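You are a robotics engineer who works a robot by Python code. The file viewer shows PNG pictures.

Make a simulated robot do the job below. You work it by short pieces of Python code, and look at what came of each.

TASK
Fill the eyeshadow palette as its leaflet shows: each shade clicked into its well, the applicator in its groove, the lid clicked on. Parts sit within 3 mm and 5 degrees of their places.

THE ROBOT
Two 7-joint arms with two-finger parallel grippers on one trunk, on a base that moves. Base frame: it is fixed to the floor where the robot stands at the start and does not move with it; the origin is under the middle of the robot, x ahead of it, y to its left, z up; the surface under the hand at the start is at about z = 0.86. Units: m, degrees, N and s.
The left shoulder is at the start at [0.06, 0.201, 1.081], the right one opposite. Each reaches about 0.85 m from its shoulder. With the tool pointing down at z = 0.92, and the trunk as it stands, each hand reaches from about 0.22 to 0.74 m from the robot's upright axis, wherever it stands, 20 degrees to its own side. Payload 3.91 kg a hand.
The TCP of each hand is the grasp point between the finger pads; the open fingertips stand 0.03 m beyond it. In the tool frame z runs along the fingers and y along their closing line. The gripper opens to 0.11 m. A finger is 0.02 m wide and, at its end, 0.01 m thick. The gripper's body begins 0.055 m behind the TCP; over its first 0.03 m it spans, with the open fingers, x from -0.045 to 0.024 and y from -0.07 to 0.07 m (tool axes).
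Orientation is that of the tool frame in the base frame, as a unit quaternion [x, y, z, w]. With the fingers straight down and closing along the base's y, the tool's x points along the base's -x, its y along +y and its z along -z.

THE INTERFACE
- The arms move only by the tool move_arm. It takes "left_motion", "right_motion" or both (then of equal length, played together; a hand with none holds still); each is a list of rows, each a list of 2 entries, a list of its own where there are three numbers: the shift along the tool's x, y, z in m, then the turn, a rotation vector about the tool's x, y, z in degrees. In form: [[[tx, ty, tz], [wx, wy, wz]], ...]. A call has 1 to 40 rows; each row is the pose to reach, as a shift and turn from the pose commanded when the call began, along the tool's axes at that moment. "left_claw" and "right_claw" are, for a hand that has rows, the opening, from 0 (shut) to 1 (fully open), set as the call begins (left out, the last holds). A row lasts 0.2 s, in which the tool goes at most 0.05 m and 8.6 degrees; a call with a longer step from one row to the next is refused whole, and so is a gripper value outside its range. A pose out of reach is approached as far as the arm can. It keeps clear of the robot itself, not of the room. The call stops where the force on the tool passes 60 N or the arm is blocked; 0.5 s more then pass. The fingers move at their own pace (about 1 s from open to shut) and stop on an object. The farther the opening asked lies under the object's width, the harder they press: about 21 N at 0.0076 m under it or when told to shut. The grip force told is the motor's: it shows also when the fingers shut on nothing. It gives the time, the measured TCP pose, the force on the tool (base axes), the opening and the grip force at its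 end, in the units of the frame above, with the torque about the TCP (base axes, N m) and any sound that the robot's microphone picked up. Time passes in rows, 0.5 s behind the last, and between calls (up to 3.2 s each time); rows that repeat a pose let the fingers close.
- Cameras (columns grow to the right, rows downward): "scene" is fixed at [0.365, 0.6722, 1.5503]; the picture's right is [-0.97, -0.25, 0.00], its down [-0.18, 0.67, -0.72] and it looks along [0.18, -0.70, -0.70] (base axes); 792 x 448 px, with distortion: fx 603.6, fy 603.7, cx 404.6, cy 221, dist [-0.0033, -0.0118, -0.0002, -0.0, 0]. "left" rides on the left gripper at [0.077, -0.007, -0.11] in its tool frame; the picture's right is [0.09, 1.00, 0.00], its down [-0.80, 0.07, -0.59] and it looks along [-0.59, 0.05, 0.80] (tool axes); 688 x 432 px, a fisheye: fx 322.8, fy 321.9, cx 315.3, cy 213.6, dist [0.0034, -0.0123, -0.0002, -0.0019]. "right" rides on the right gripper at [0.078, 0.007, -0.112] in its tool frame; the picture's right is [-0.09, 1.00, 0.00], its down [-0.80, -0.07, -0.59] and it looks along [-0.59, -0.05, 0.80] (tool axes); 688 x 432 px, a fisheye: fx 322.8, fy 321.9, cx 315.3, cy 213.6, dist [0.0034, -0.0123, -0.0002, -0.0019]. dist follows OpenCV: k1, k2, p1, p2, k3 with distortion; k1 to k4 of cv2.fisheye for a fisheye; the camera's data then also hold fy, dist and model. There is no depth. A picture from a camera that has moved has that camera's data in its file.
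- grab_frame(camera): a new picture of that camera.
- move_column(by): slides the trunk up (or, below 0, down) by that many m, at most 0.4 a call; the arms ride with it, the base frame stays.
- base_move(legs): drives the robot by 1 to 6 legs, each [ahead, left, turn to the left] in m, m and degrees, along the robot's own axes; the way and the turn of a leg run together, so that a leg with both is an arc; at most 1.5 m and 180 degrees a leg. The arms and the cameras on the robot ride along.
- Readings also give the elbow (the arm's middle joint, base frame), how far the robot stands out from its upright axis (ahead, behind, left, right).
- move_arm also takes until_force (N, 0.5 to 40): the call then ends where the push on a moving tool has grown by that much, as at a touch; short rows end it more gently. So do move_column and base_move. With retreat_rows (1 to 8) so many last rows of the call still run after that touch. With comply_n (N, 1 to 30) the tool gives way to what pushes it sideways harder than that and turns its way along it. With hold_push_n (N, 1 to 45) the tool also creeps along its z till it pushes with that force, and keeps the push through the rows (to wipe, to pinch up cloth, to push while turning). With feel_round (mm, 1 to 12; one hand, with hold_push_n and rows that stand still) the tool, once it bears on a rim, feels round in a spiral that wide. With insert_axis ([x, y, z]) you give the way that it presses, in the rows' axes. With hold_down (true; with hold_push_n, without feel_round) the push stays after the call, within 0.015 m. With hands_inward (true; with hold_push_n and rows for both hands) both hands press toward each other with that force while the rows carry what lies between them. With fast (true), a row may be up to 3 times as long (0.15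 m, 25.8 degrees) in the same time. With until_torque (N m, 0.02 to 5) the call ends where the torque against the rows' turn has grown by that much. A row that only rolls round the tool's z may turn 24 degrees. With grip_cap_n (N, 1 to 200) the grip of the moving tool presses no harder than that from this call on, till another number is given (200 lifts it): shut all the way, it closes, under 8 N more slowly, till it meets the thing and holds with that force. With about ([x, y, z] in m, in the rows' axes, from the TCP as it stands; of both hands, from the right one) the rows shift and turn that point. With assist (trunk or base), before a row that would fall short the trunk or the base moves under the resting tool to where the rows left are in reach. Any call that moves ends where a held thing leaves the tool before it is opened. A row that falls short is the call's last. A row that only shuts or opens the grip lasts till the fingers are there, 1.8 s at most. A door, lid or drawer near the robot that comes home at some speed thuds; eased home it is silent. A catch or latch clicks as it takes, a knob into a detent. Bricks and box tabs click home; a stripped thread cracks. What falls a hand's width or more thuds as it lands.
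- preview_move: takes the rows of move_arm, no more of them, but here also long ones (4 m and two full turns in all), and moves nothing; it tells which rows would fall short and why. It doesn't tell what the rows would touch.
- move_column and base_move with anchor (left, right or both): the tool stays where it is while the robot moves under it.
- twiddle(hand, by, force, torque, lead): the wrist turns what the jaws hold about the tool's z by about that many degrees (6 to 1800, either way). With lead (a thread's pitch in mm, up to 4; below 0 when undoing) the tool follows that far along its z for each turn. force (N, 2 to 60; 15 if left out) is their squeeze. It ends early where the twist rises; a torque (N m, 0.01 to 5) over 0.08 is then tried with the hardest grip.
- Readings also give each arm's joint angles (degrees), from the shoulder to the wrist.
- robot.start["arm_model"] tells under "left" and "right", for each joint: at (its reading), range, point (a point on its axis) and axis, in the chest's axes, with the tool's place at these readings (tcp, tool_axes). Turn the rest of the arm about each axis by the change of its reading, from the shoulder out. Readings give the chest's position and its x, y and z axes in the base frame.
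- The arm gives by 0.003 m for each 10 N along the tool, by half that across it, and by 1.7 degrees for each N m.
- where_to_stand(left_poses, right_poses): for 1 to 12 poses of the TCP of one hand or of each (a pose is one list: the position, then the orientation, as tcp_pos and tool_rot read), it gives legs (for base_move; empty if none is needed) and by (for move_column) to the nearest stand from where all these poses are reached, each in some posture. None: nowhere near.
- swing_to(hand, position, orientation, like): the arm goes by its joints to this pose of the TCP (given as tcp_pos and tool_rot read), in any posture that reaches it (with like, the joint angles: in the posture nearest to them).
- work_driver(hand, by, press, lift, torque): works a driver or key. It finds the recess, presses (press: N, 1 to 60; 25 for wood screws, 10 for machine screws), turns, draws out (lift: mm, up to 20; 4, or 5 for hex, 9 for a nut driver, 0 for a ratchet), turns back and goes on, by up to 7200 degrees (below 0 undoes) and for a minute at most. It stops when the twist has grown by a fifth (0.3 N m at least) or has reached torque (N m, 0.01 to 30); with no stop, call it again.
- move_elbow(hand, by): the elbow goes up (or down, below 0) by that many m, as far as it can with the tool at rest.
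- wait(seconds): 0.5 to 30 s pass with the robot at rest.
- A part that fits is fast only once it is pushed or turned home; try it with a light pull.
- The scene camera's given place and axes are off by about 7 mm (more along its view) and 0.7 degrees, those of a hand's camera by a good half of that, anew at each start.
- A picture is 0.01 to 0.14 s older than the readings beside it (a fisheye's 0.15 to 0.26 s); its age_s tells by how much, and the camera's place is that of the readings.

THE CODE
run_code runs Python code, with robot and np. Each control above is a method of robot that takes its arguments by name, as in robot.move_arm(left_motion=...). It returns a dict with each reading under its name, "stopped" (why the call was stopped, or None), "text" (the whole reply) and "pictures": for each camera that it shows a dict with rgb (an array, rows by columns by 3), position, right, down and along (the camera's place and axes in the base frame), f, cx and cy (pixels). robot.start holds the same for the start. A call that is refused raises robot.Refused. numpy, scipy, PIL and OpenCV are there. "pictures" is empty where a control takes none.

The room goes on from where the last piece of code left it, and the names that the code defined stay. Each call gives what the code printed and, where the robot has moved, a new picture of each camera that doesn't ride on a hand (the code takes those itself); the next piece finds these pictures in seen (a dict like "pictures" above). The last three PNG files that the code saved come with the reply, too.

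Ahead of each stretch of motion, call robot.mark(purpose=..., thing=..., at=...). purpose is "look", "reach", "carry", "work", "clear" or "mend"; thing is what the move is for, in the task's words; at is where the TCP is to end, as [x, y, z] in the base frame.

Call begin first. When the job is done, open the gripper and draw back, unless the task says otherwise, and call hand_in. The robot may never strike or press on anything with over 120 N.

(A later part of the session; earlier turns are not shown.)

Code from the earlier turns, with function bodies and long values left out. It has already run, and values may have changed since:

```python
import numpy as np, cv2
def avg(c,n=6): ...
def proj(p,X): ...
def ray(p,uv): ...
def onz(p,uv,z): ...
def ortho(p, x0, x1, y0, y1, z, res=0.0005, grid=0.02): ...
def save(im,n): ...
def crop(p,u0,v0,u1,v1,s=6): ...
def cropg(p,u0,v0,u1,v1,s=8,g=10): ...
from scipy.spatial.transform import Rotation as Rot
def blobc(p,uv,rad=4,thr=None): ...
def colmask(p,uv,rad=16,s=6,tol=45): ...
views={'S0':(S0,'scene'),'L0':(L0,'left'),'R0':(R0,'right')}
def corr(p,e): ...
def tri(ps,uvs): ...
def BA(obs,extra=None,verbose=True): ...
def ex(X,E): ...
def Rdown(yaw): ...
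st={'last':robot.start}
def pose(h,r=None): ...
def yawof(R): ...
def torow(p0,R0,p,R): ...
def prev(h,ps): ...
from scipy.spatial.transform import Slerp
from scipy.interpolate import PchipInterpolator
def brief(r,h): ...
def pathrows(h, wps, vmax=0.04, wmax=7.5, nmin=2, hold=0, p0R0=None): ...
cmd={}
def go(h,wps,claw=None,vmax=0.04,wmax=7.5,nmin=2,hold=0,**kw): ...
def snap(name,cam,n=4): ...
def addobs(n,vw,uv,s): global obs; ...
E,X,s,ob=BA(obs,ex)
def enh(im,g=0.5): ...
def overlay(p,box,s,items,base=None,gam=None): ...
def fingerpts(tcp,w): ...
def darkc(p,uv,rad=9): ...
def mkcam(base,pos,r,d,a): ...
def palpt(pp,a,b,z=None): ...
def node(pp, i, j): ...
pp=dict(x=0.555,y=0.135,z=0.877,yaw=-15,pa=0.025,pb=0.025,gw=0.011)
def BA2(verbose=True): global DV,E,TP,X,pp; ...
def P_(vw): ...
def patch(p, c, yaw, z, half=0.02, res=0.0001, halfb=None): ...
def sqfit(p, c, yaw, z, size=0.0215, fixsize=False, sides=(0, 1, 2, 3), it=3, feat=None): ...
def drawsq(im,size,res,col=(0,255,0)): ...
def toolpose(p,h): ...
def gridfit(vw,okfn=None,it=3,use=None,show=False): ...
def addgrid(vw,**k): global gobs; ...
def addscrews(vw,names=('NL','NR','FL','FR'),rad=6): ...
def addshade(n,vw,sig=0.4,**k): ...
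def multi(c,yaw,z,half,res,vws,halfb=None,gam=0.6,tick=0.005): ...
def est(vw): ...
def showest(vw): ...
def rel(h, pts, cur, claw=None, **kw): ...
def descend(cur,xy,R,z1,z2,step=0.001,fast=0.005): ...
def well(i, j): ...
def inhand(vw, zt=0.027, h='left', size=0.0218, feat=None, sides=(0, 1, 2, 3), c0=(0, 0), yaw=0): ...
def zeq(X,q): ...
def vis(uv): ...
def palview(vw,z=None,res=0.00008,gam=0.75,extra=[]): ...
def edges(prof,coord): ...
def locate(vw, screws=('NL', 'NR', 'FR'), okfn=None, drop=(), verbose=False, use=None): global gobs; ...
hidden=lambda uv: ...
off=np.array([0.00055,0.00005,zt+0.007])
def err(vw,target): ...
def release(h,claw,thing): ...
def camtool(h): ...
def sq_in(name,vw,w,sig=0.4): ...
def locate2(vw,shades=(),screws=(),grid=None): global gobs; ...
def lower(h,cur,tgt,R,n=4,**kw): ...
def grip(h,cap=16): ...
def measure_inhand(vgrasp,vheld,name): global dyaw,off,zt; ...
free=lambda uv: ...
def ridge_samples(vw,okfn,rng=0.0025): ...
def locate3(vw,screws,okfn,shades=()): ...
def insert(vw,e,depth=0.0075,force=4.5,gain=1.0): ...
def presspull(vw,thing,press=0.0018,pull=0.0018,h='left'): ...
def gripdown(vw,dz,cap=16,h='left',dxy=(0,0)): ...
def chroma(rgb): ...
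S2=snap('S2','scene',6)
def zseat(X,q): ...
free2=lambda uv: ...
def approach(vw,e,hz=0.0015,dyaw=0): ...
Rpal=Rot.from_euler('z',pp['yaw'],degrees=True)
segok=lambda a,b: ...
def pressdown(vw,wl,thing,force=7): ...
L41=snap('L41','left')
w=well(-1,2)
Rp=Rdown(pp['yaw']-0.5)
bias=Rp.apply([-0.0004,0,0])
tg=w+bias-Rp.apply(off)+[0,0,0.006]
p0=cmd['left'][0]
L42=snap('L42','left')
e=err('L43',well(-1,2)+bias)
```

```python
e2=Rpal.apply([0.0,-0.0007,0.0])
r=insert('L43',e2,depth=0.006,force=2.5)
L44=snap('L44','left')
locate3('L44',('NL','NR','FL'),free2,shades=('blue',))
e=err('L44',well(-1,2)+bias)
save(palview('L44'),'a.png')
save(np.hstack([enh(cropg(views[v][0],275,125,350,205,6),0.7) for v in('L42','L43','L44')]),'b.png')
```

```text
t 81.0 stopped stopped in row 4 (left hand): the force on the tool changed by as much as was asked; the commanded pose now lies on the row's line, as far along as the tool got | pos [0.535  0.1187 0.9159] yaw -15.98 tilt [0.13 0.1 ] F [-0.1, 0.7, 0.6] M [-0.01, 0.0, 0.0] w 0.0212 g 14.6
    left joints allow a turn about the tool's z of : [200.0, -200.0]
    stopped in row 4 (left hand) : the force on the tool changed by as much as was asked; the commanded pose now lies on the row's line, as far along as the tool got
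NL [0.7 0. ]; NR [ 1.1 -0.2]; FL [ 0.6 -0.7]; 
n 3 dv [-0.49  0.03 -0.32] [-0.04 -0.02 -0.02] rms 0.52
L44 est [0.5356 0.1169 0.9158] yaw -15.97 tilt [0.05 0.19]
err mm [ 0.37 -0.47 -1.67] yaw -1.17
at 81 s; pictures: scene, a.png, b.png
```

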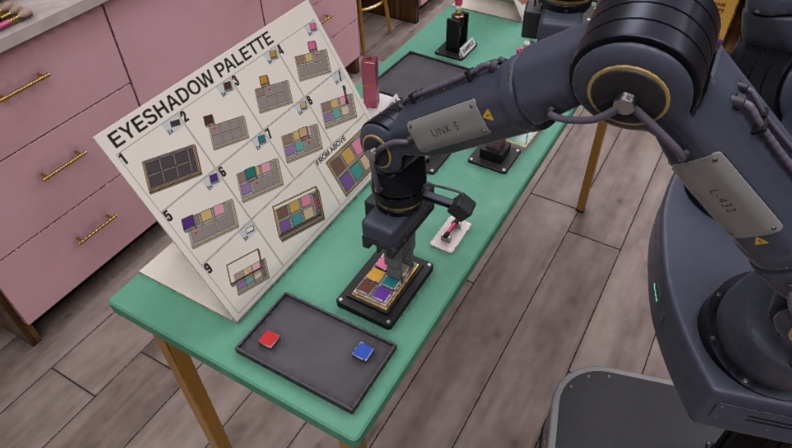

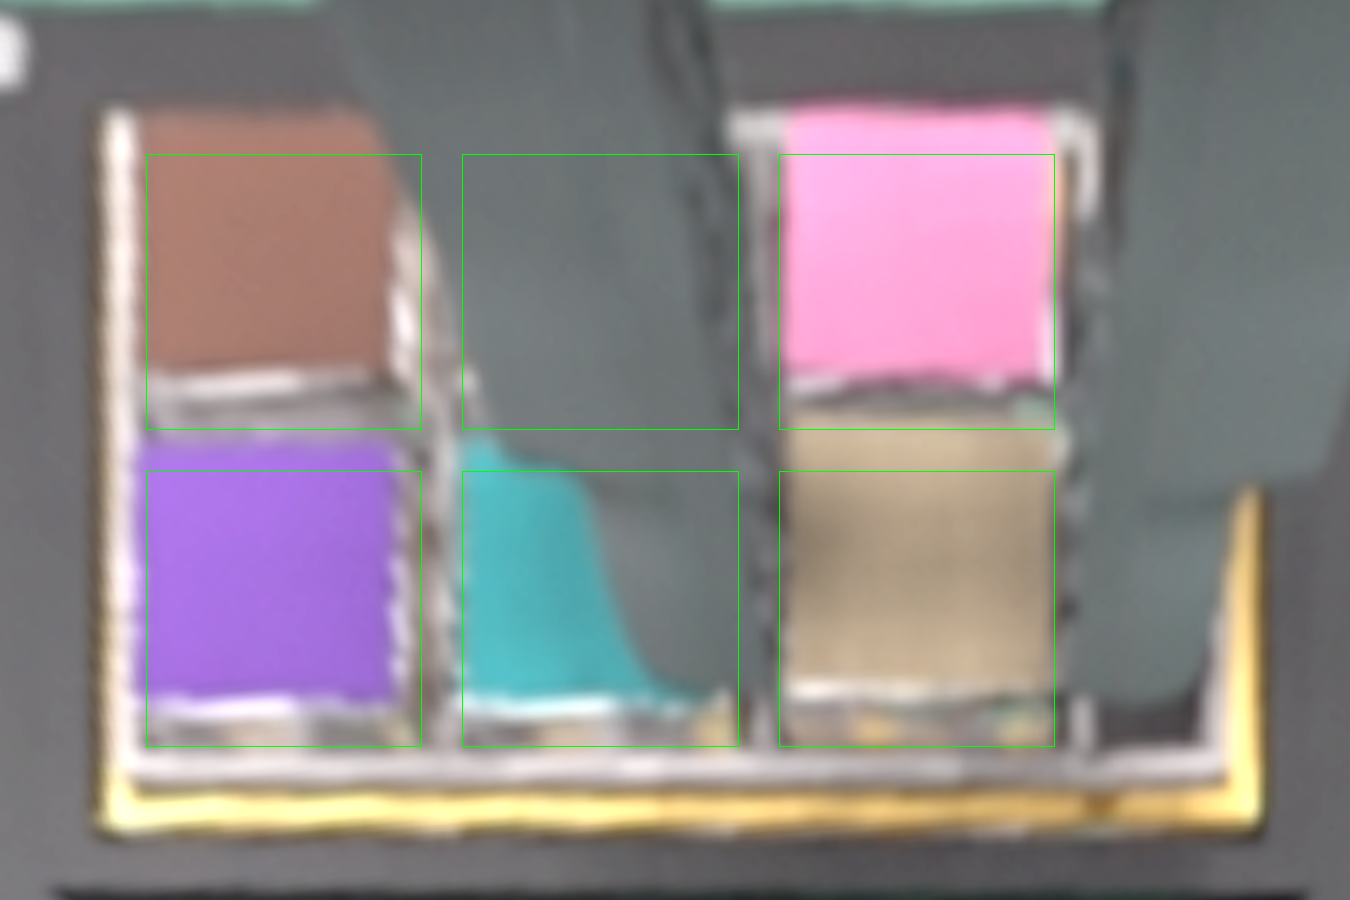

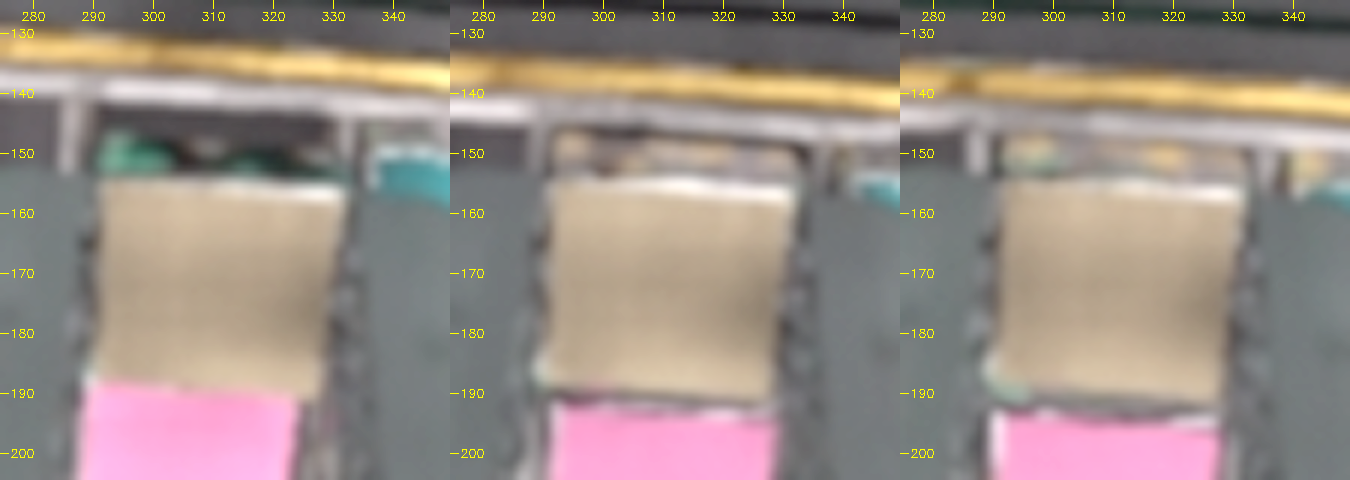

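```python
robot.mark(purpose='clear',thing='cream shade',at=[0.5356,0.1172,0.921])
cur=est('L44')
pts=[(cur[0]+[0,0,0.0003],cur[1])]*4+[(cur[0]+Rpal.apply([0,0.0002,0.0035]),cur[1]),(cur[0]+Rpal.apply([0,0.0003,0.006]),cur[1])]
r=rel('left',pts,cur,claw=0.24)
L45=snap('L45','left')
locate3('L45',('NL','NR'),free2,shades=('blue',))
save(palview('L45'),'a.png')
```

```text
t 83.0 stopped None | pos [0.5351 0.1167 0.9216] yaw -15.98 tilt [0. 0.] F [-0.2, 0.6, 1.3] M [0.0, 0.01, 0.03] w 0.0261 g 0.0
    left joints allow a turn about the tool's z of : [200.0, -200.0]
NL [1. 2.]; NR [-1.6  1.7]; 
n 6 dv [ 0.36 -1.53  1.95] [ 0.04  0.   -0.04] rms 0.39
L45 est [0.5351 0.1172 0.9205] yaw -15.93 tilt [0.09 0.19]
at 83 s; pictures: scene, a.png
```

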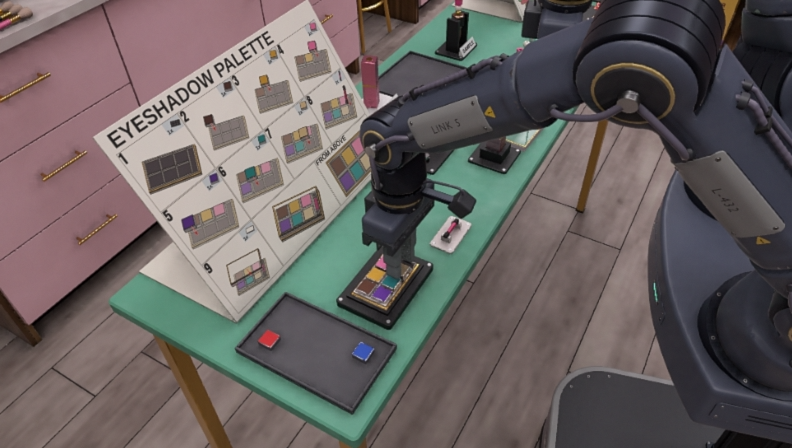

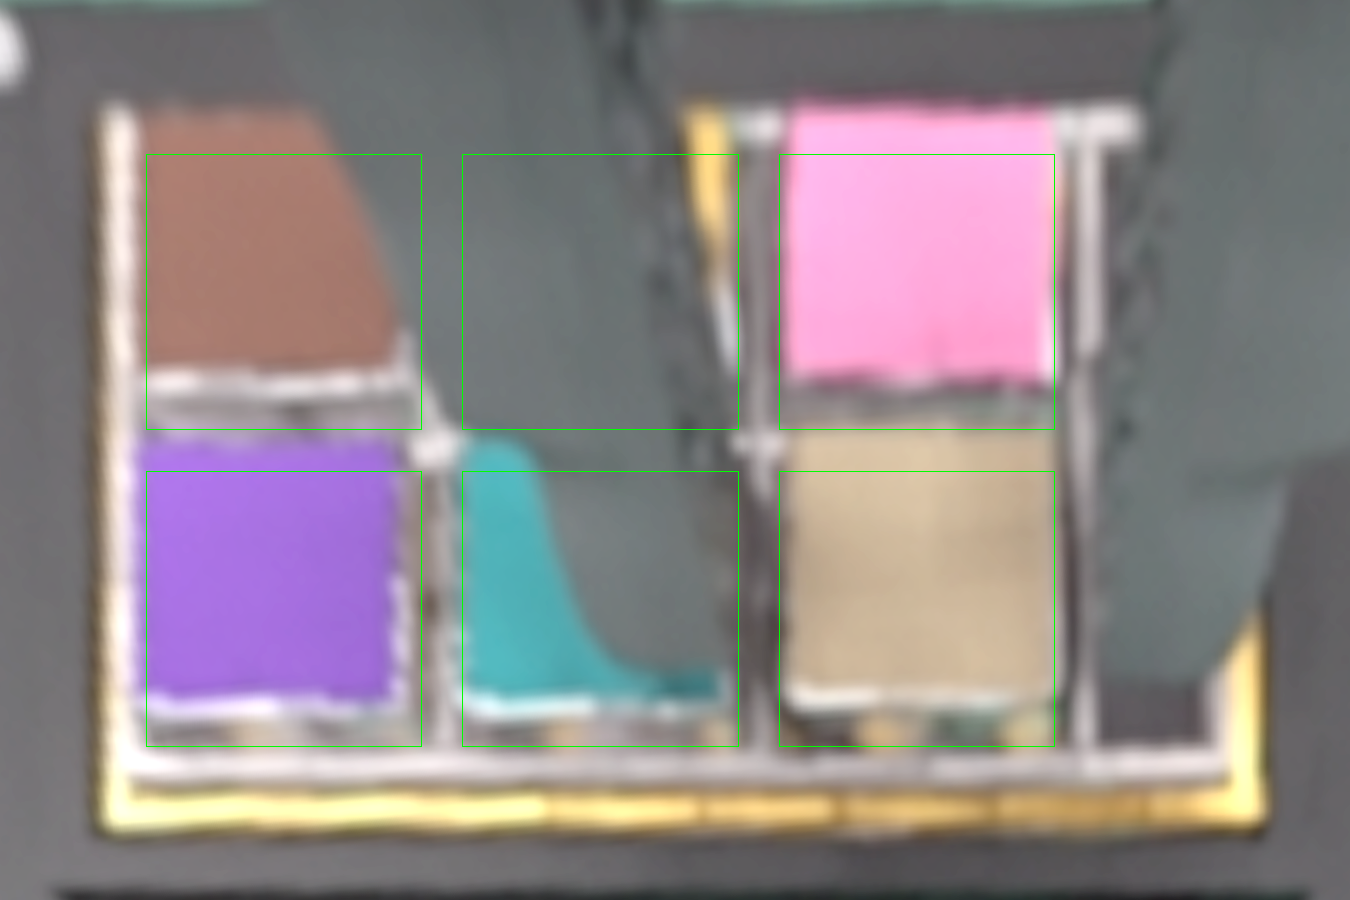

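```python
r=pressdown('L45',well(-1,2),'cream shade')
L46=snap('L46','left')
locate3('L46',('NL','NR','FL','FR'),free2,shades=('blue',))
save(palview('L46'),'a.png')
save(np.vstack([multi((0.483,0.0065),-15,0.8755,0.025,0.0001,vs,halfb=0.04,gam=0.8) for vs in(['S2','R0'],['L6','L46'])]),'b.png')
```

```text
t 86.9 stopped stopped in row 13 (left hand): the force on the tool changed by as much as was asked; the commanded pose now lies on the row's line, as far along as the tool got | pos [0.5364 0.1177 0.9173] yaw -15.98 tilt [0.37 0.18] F [-0.7, -1.0, 0.3] M [0.02, 0.0, -0.04] w 0.0 g 3.3
    left joints allow a turn about the tool's z of : [200.0, -200.0]
    heard : snap
    stopped in row 13 (left hand) : the force on the tool changed by as much as was asked; the commanded pose now lies on the row's line, as far along as the tool got
NL [ 2.3 -1. ]; NR [-0.  -1.6]; FL [ 1.7 -0.3]; FR [-0.1 -0.4]; 
n 0 dv [-0.36  0.07  2.06] [-0.05 -0.03 -0.05] rms 0.43
L46 est [0.5358 0.1175 0.9158] yaw -15.94 tilt [0.39 0.21]
at 87 s; pictures: scene, a.png, b.png
```

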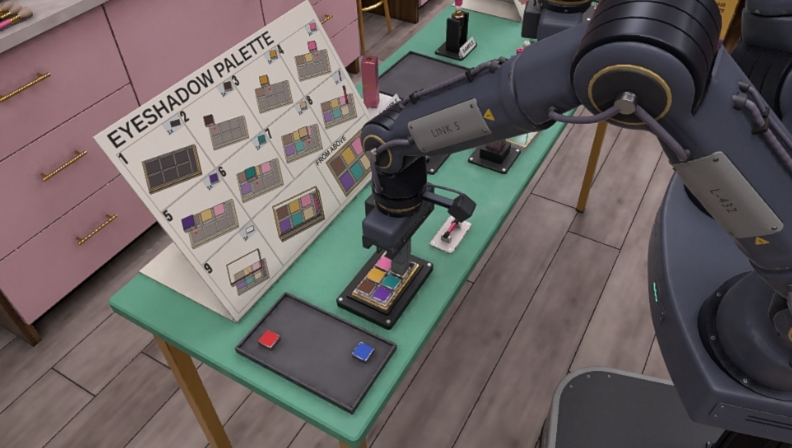

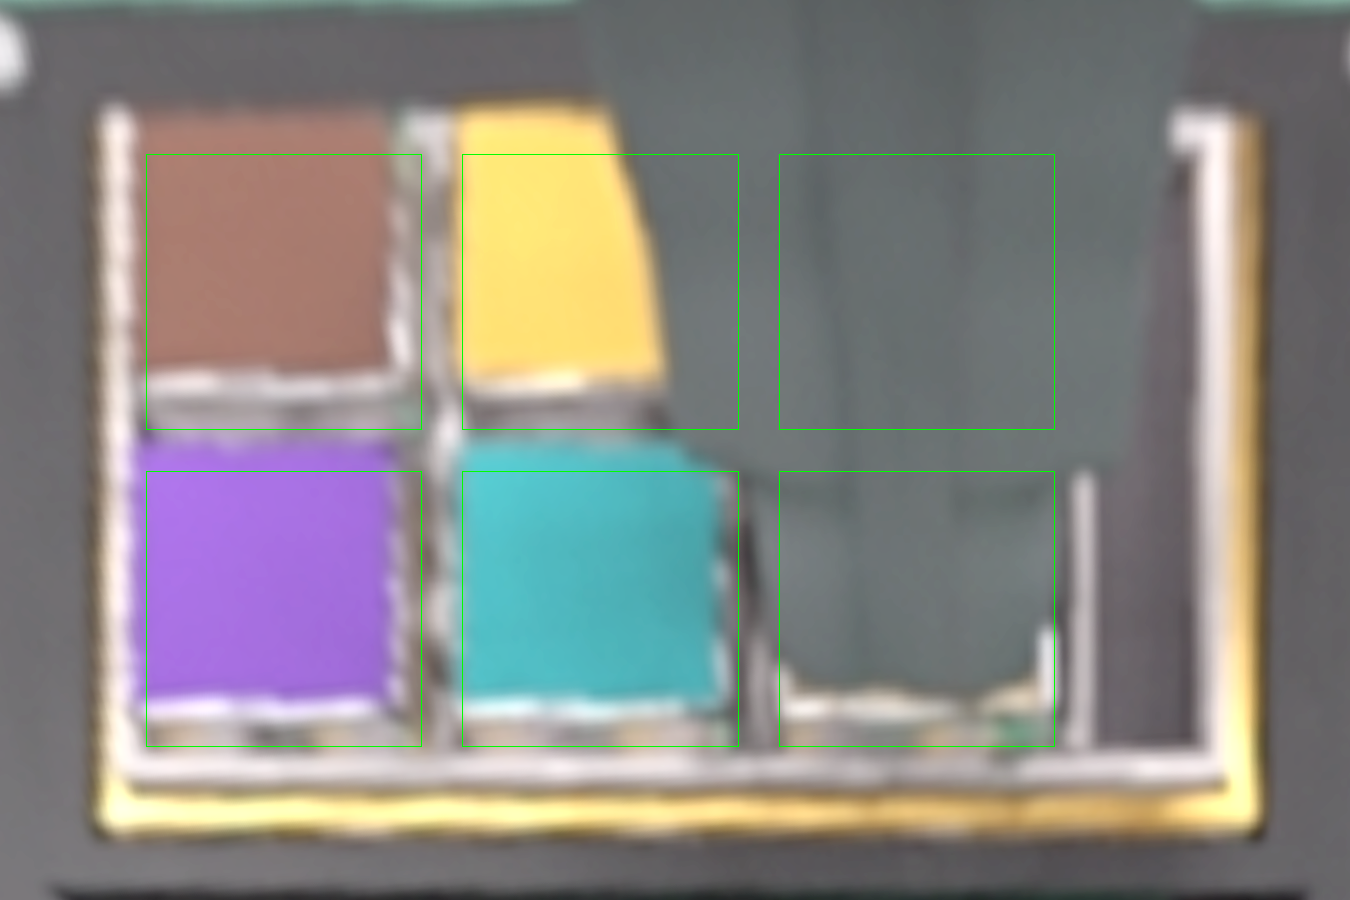

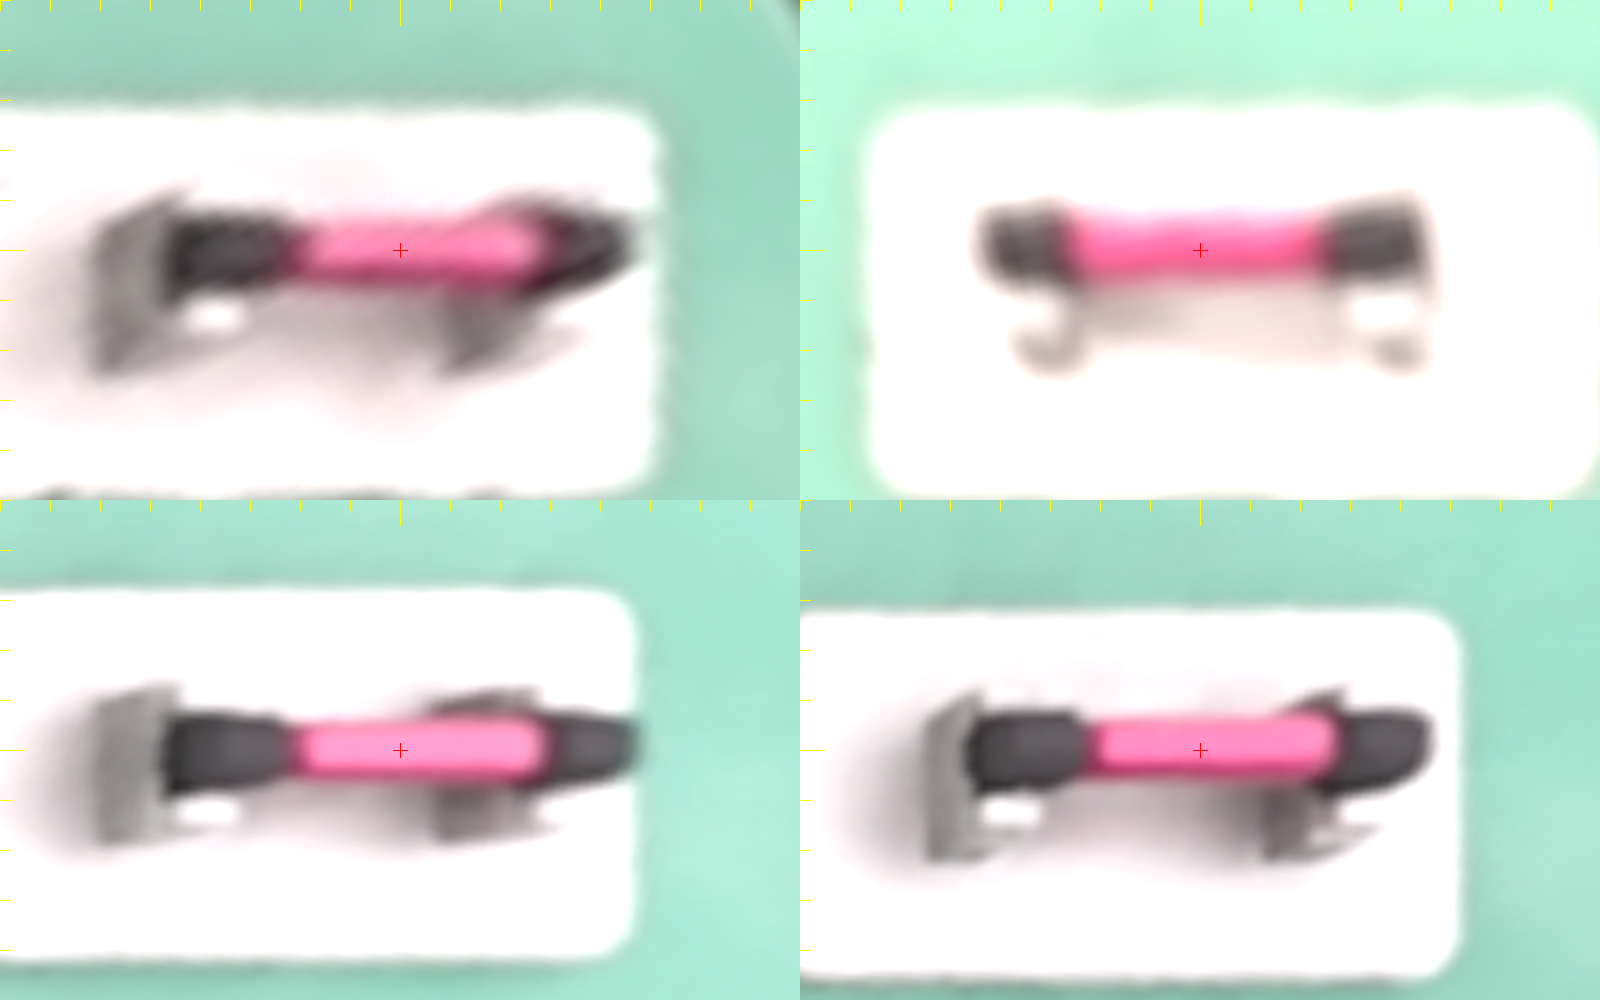

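```python
S4=snap('S4','scene',8); R1=snap('R1','right',6)
save(cropg(S4,440,10,640,190,7),'a.png')
save(cropg(R1,20,95,260,215,6),'b.png')
save(cropg(S2,440,10,640,190,7),'c.png')
print(robot.grab_frame(camera='right')['pictures']['right']['position'])
```

```text
[ 0.2957 -0.0484  1.2339]
at 87 s; pictures: a.png, b.png, c.png
```

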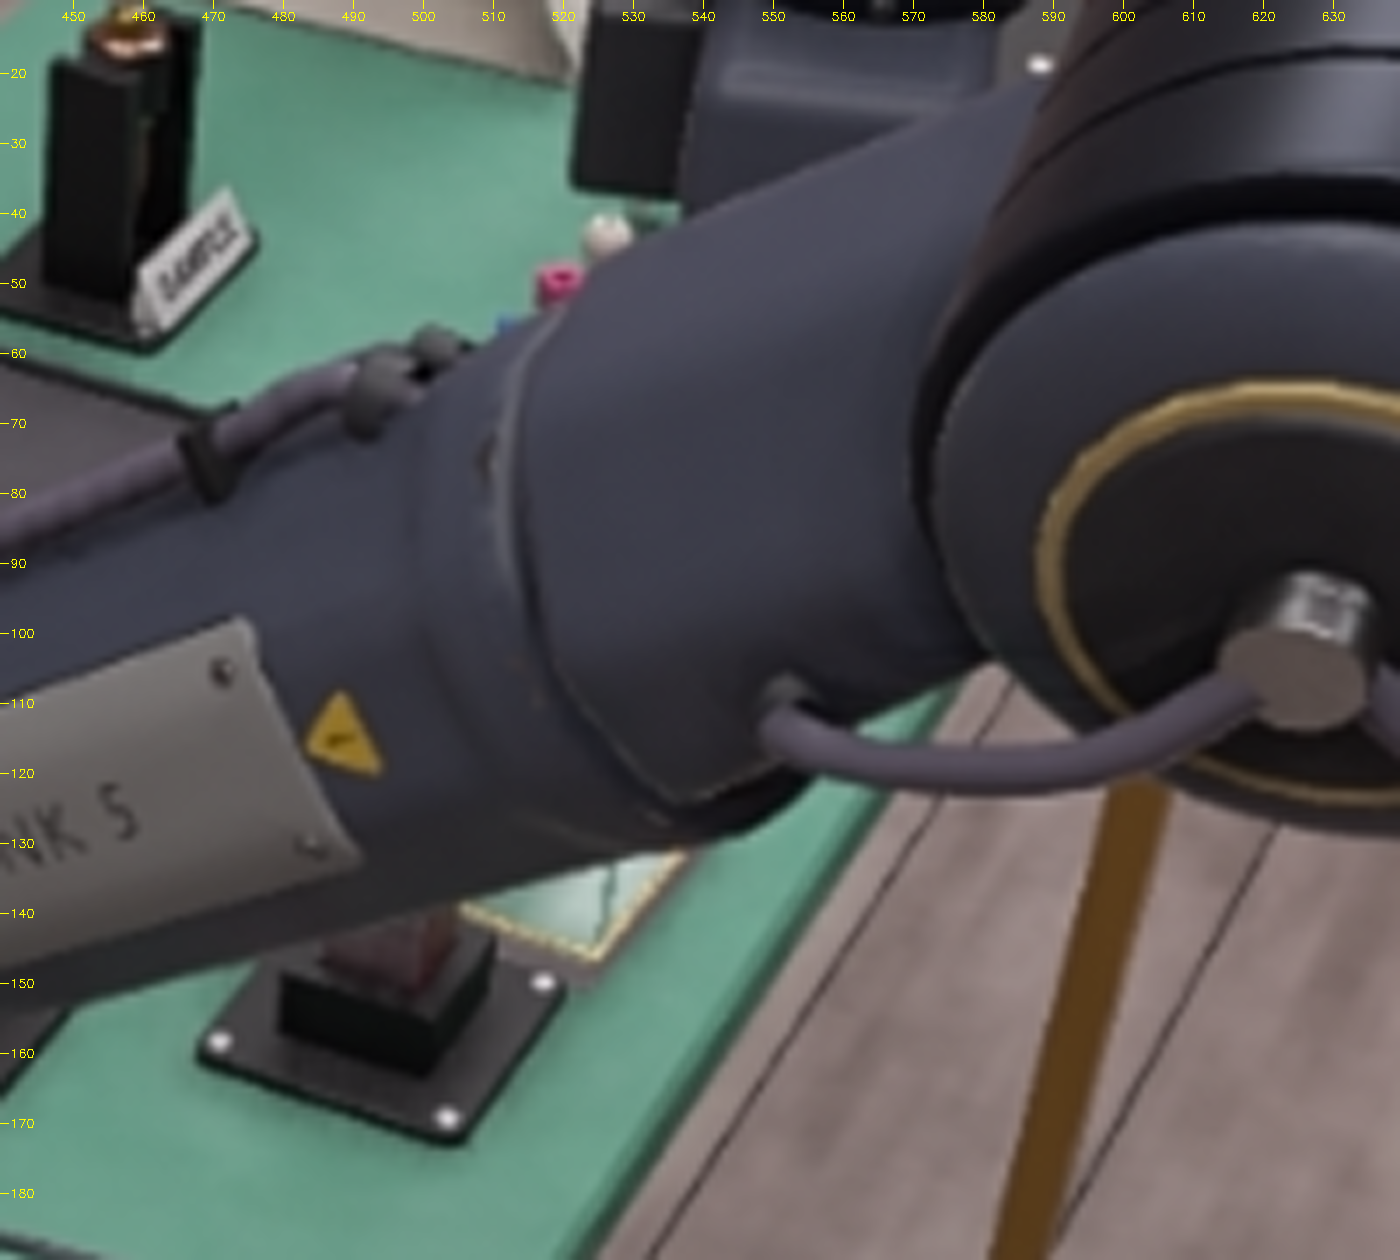

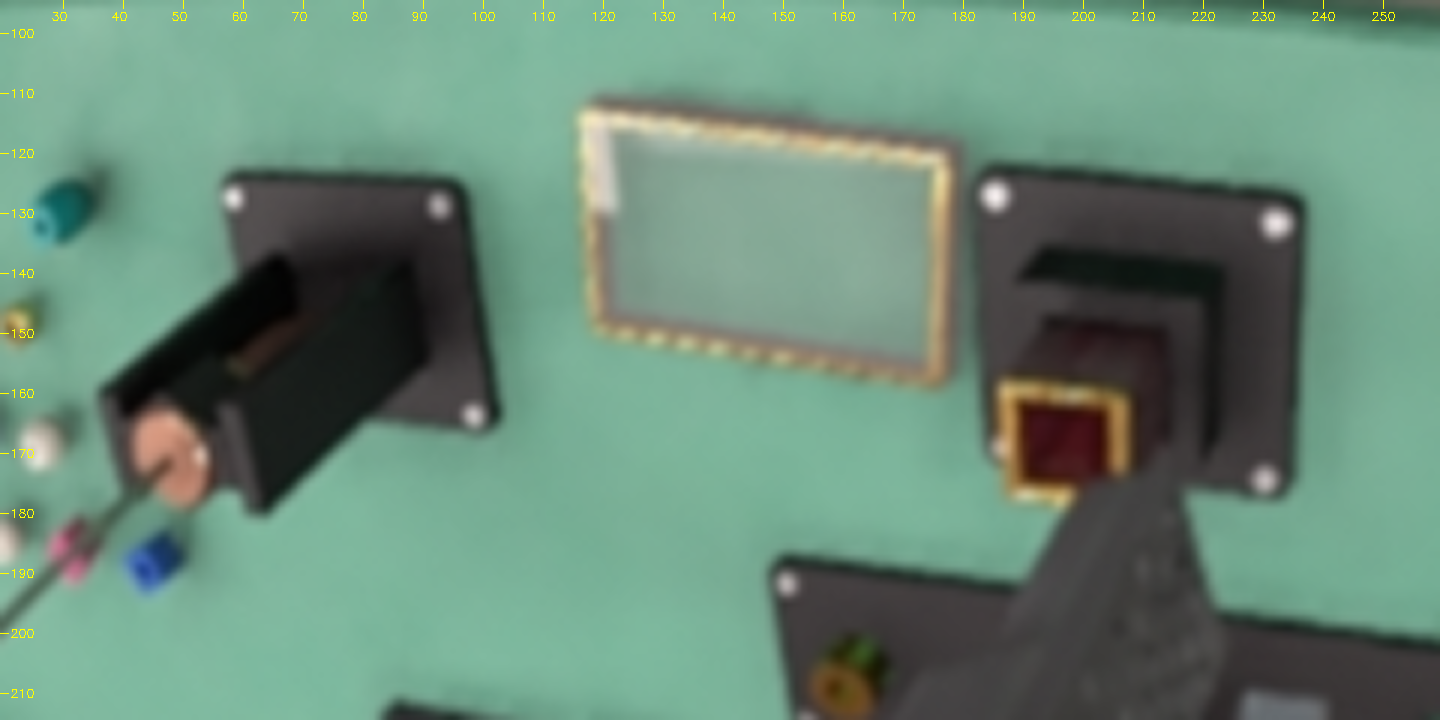

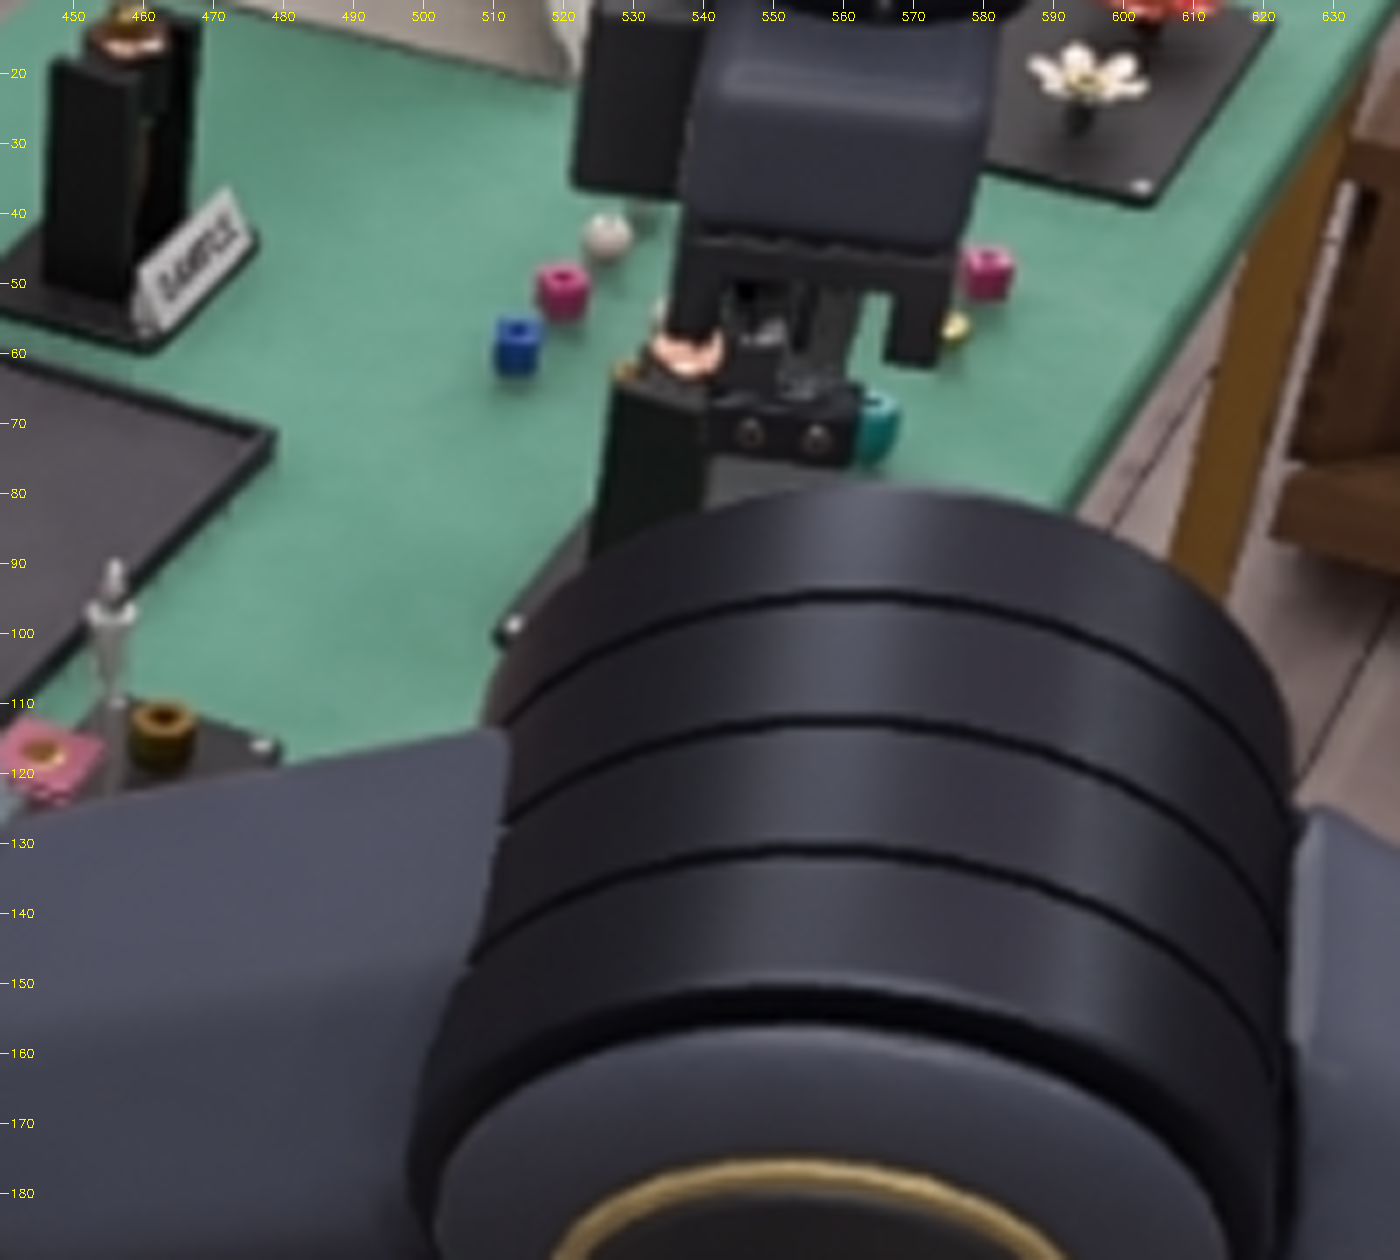

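```python
for n,uvR,uvS in[('lipNL',(232,131.6),(503.5,169)),('lipFL',(230.3,174.5),(471,158.3)),('lipNR',(185.3,127),(517.2,150))]:
    a=blobc(R1,uvR,4); b=blobc(S4,uvS,3); addobs(n,'R1',a,0.3); addobs(n,'S4',b,0.3); X[n]=tri([P_('R1'),P_('S4')],[a,b]); print(n,X[n].round(4))
print('lid NL',tri([P_('R1'),P_('S4')],[(176.5,120.8),(524.3,146)]))
print('rod base',tri([P_('R1'),P_('S2')],[(48,171),(537.5,59)]))
print('lid corners',onz(P_('R1'),[(176.5,120.8),(175.7,157.5),(119,149),(117.3,113.7)],0.869).round(4))
lc=onz(P_('R1'),[(176.5,120.8),(175.7,157.5),(119,149),(117.3,113.7)],0.869); LC=lc.mean(0); dd=(lc[0]+lc[1]-lc[2]-lc[3]); lyaw=np.degrees(np.arctan2(dd[1],dd[0]))-90; print(LC,lyaw,np.linalg.norm(dd)/2,np.linalg.norm(lc[1]+lc[2]-lc[0]-lc[3])/2)
print('lipstick top',onz(P_('R1'),(196,168),0.92))
print(prev('right',[((0.41,-0.27,0.98),lyaw-90),((LC[0],LC[1],0.895),lyaw-90),((LC[0],LC[1],1.0),lyaw-90),((0.5,-0.05,1.0),-105),((0.553,0.133,0.96),-105),((0.553,0.133,0.91),-105)]))
print(prev('left',[((0.51,0.06,0.945),30),((0.483,0.0065,0.925),75),((0.483,0.0065,0.905),75)]))
```

```text
lipNL [ 0.4241 -0.1681  0.8656]
lipFL [ 0.4851 -0.1844  0.8659]
lipNR [ 0.408  -0.2293  0.8658]
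lid NL [ 0.39629316 -0.23734713  0.87018828]
rod base [ 0.40162102 -0.42658881  0.94111337]
lid corners [[ 0.3963 -0.2378  0.869 ]
 [ 0.4474 -0.2547  0.869 ]
 [ 0.4197 -0.342   0.869 ]
 [ 0.3684 -0.3243  0.869 ]]
[ 0.40794736 -0.28970561  0.869     ] -17.740040305404108 0.09124395646898634 0.0540524383408486
lipstick top [[ 0.44256045 -0.20489763  0.92      ]]
right hand would fall short: row 5, 6 (row 5: the arm would meet the other arm; short by 0.167 m and 0.0 degrees; no clear posture reaches the last pose from here; it does with the base 0.0 m ahead and 0.1 to the left; it does with the tool turned by [26.0, 15.0, 0.0] degrees about the base axes; with assist the robot looks for a place from which the rows are in reach)
every row is in reach
at 87 s; pictures: scene
```

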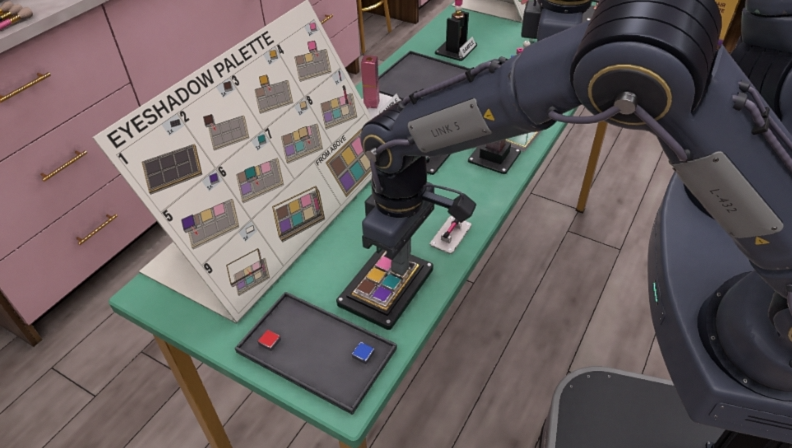

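```python
def prev2(L,Rr):
    pl,Rl=pose('left'); pr,RR=pose('right')
    return robot.preview_move(left_motion=[torow(pl,Rl,p,Rdown(y)) for p,y in L],right_motion=[torow(pr,RR,p,Rdown(y)) for p,y in Rr])['text']
H=((0.45,0.40,1.03),-15)
print(prev2([H]*6,[((0.41,-0.28,0.98),-107.7),((LC[0],LC[1],0.895),-107.7),((LC[0],LC[1],1.0),-107.7),((0.5,-0.05,1.0),-105),((0.553,0.133,0.96),-105),((0.553,0.133,0.905),-105)]))
print(prev2([H]*7,[((0.41,-0.28,0.98),-107.7),((LC[0],LC[1],0.895),-107.7),((LC[0],LC[1],1.0),-107.7),((0.5,-0.05,1.0),-105),((0.553,0.133,0.96),-105),((0.553,0.133,0.905),-105),((0.553,0.133,0.905),-112)]))
print(st['last']['text'])
```

```text
every row is in reach
every row is in reach
time: 86.9
left_tcp_pos: [0.5364, 0.1177, 0.9173]
left_tool_rot: [0.139, 0.99, 0.002, 0.003]
left_contact_force: [-0.7, -1.0, 0.3]
left_moment: [0.02, 0.0, -0.04]
left_grip_width: 0.0
left_grasp_force: 3.3
left_joint angles: [-14.5, 48.7, -5.1, 84.6, -20.7, 52.1, 8.5]
left_elbow: [0.3078, 0.2179, 1.3111]
right_tcp_pos: [0.3734, -0.0547, 1.1219]
right_tool_rot: [0.0, 1.0, 0.0, 0.0]
right_contact_force: [-0.2, 0.0, 0.2]
right_moment: [0.01, 0.01, -0.01]
right_grip_width: 0.1098
right_grasp_force: 0.1
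right_joint angles: [-38.0, 17.9, -3.1, 98.8, -15.9, 75.7, 40.6]
right_elbow: [0.141, -0.2513, 1.404]
left joints allow a turn about the tool's z of: [200.0, -200.0]
trunk travel left (down, up): [-0.525, 0.065]
robot x, y, heading: [-0.0006, -0.0006, -0.1]
stands out: [0.588, 0.287, 0.288, 0.321]
chest position: [0.0019, -0.0006, 1.0806]
chest axes: [[1.0, 0.0, -0.0019], [0.0, 1.0, 0.0], [0.0019, 0.0, 1.0]]
heard: snap
stopped in row 13 (left hand): the force on the tool changed by as much as was asked; the commanded pose now lies on the row's line, as far along as the tool got
at 87 s; pictures: scene
```

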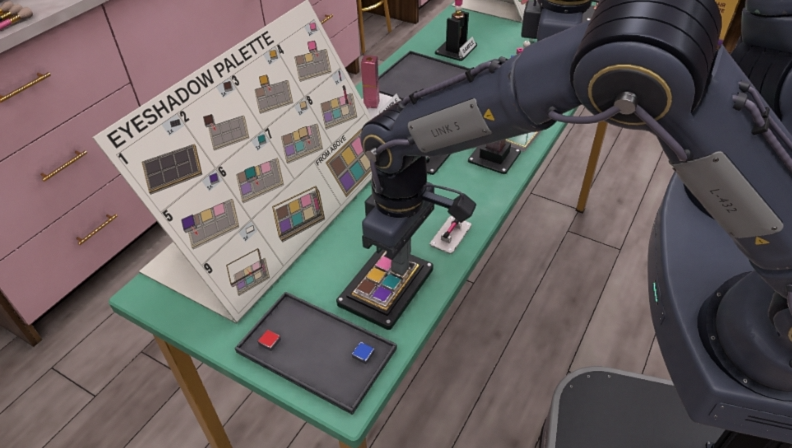

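```python
def pathrows_n(p0R0,wps,n,vmax=0.04,wmax=7.5):
    p0,R0=p0R0
    Ps=[p0]+[np.array(w[0],float) for w in wps]; Rs=[R0]+[w[1] if isinstance(w[1],Rot) else Rdown(w[1]) for w in wps]
    d=[max(np.linalg.norm(Ps[i+1]-Ps[i])/vmax,np.degrees((Rs[i].inv()*Rs[i+1]).magnitude())/wmax,1e-3) for i in range(len(wps))]
    s=np.r_[0,np.cumsum(d)]; f=PchipInterpolator(s,np.array(Ps)); sl=Slerp(s,Rot.concatenate(Rs))
    t=np.arange(1,n+1)/n; u=np.clip((0.45*t+0.55*(3*t*t-2*t**3))*s[-1],0,s[-1]); pp_=f(u); RR=sl(u)
    dp=np.linalg.norm(np.diff(np.vstack([p0,pp_]),axis=0),axis=1).max(); RA=Rot.concatenate([R0,RR]); dr=np.degrees((RA[:-1].inv()*RA[1:]).magnitude()).max()
    assert dp<0.049 and dr<8.5,(dp,dr)
    return [torow(p0,R0,pp_[i],RR[i]) for i in range(n)]
AP=np.array([0.4832,0.0065,0.8755])
p0=est('L46')[0]
Lr=pathrows_n(est('L46'),[(p0+[0,-0.001,0.014],-14),((0.512,0.065,0.945),30),((AP[0]+0.001,AP[1]+0.004,0.932),70),((AP[0],AP[1],0.921),75.2)],19,vmax=0.025)
Rr=pathrows_n(camtool('right'),[((0.385,-0.2,1.07),-45),((0.408,-0.278,0.98),-107.7)],19)
Lr.append(Lr[-1]);Rr.append(Rr[-1])
print(robot.preview_move(left_motion=Lr,right_motion=Rr)['text'])
```

```text
every row is in reach
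at 87 s; pictures: scene
```

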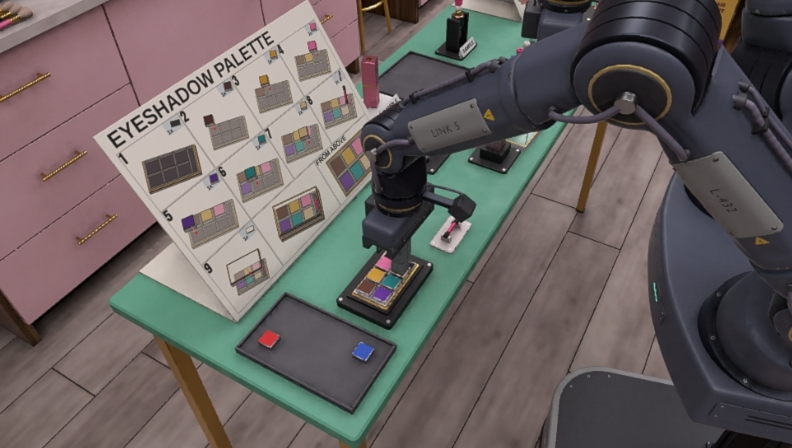

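```python
robot.mark(purpose='reach',thing='applicator',at=[0.4832,0.0065,0.905])
r=robot.move_arm(left_motion=Lr,right_motion=Rr,left_claw=0.16,right_claw=0.68); st['last']=r; cmd.clear(); brief(r,'left'); brief(r,'right')
L47=snap('L47','left'); R2=snap('R2','right')
save(cv2.resize(L47['rgb'],None,fx=2,fy=2,interpolation=cv2.INTER_CUBIC),'a.png')
save(cv2.resize(R2['rgb'],None,fx=2,fy=2,interpolation=cv2.INTER_CUBIC),'b.png')
```

```text
t 92.0 stopped None | pos [0.4823 0.0082 0.9206] yaw 75.21 tilt [-0.16  0.02] F [1.1, 0.3, -1.4] M [0.0, 0.01, 0.04] w 0.0179 g 0.1
    left joints allow a turn about the tool's z of : [310.0, -110.0]
    right joints allow a turn about the tool's z of : [120.0, -300.0]
t 92.0 stopped None | pos [ 0.4069 -0.2775  0.98  ] yaw -107.57 tilt [-0.23  0.12] F [0.2, 0.1, 0.4] M [-0.03, 0.02, 0.05] w 0.0749 g 0.0
    left joints allow a turn about the tool's z of : [310.0, -110.0]
    right joints allow a turn about the tool's z of : [120.0, -300.0]
at 92 s; pictures: scene, a.png, b.png
```

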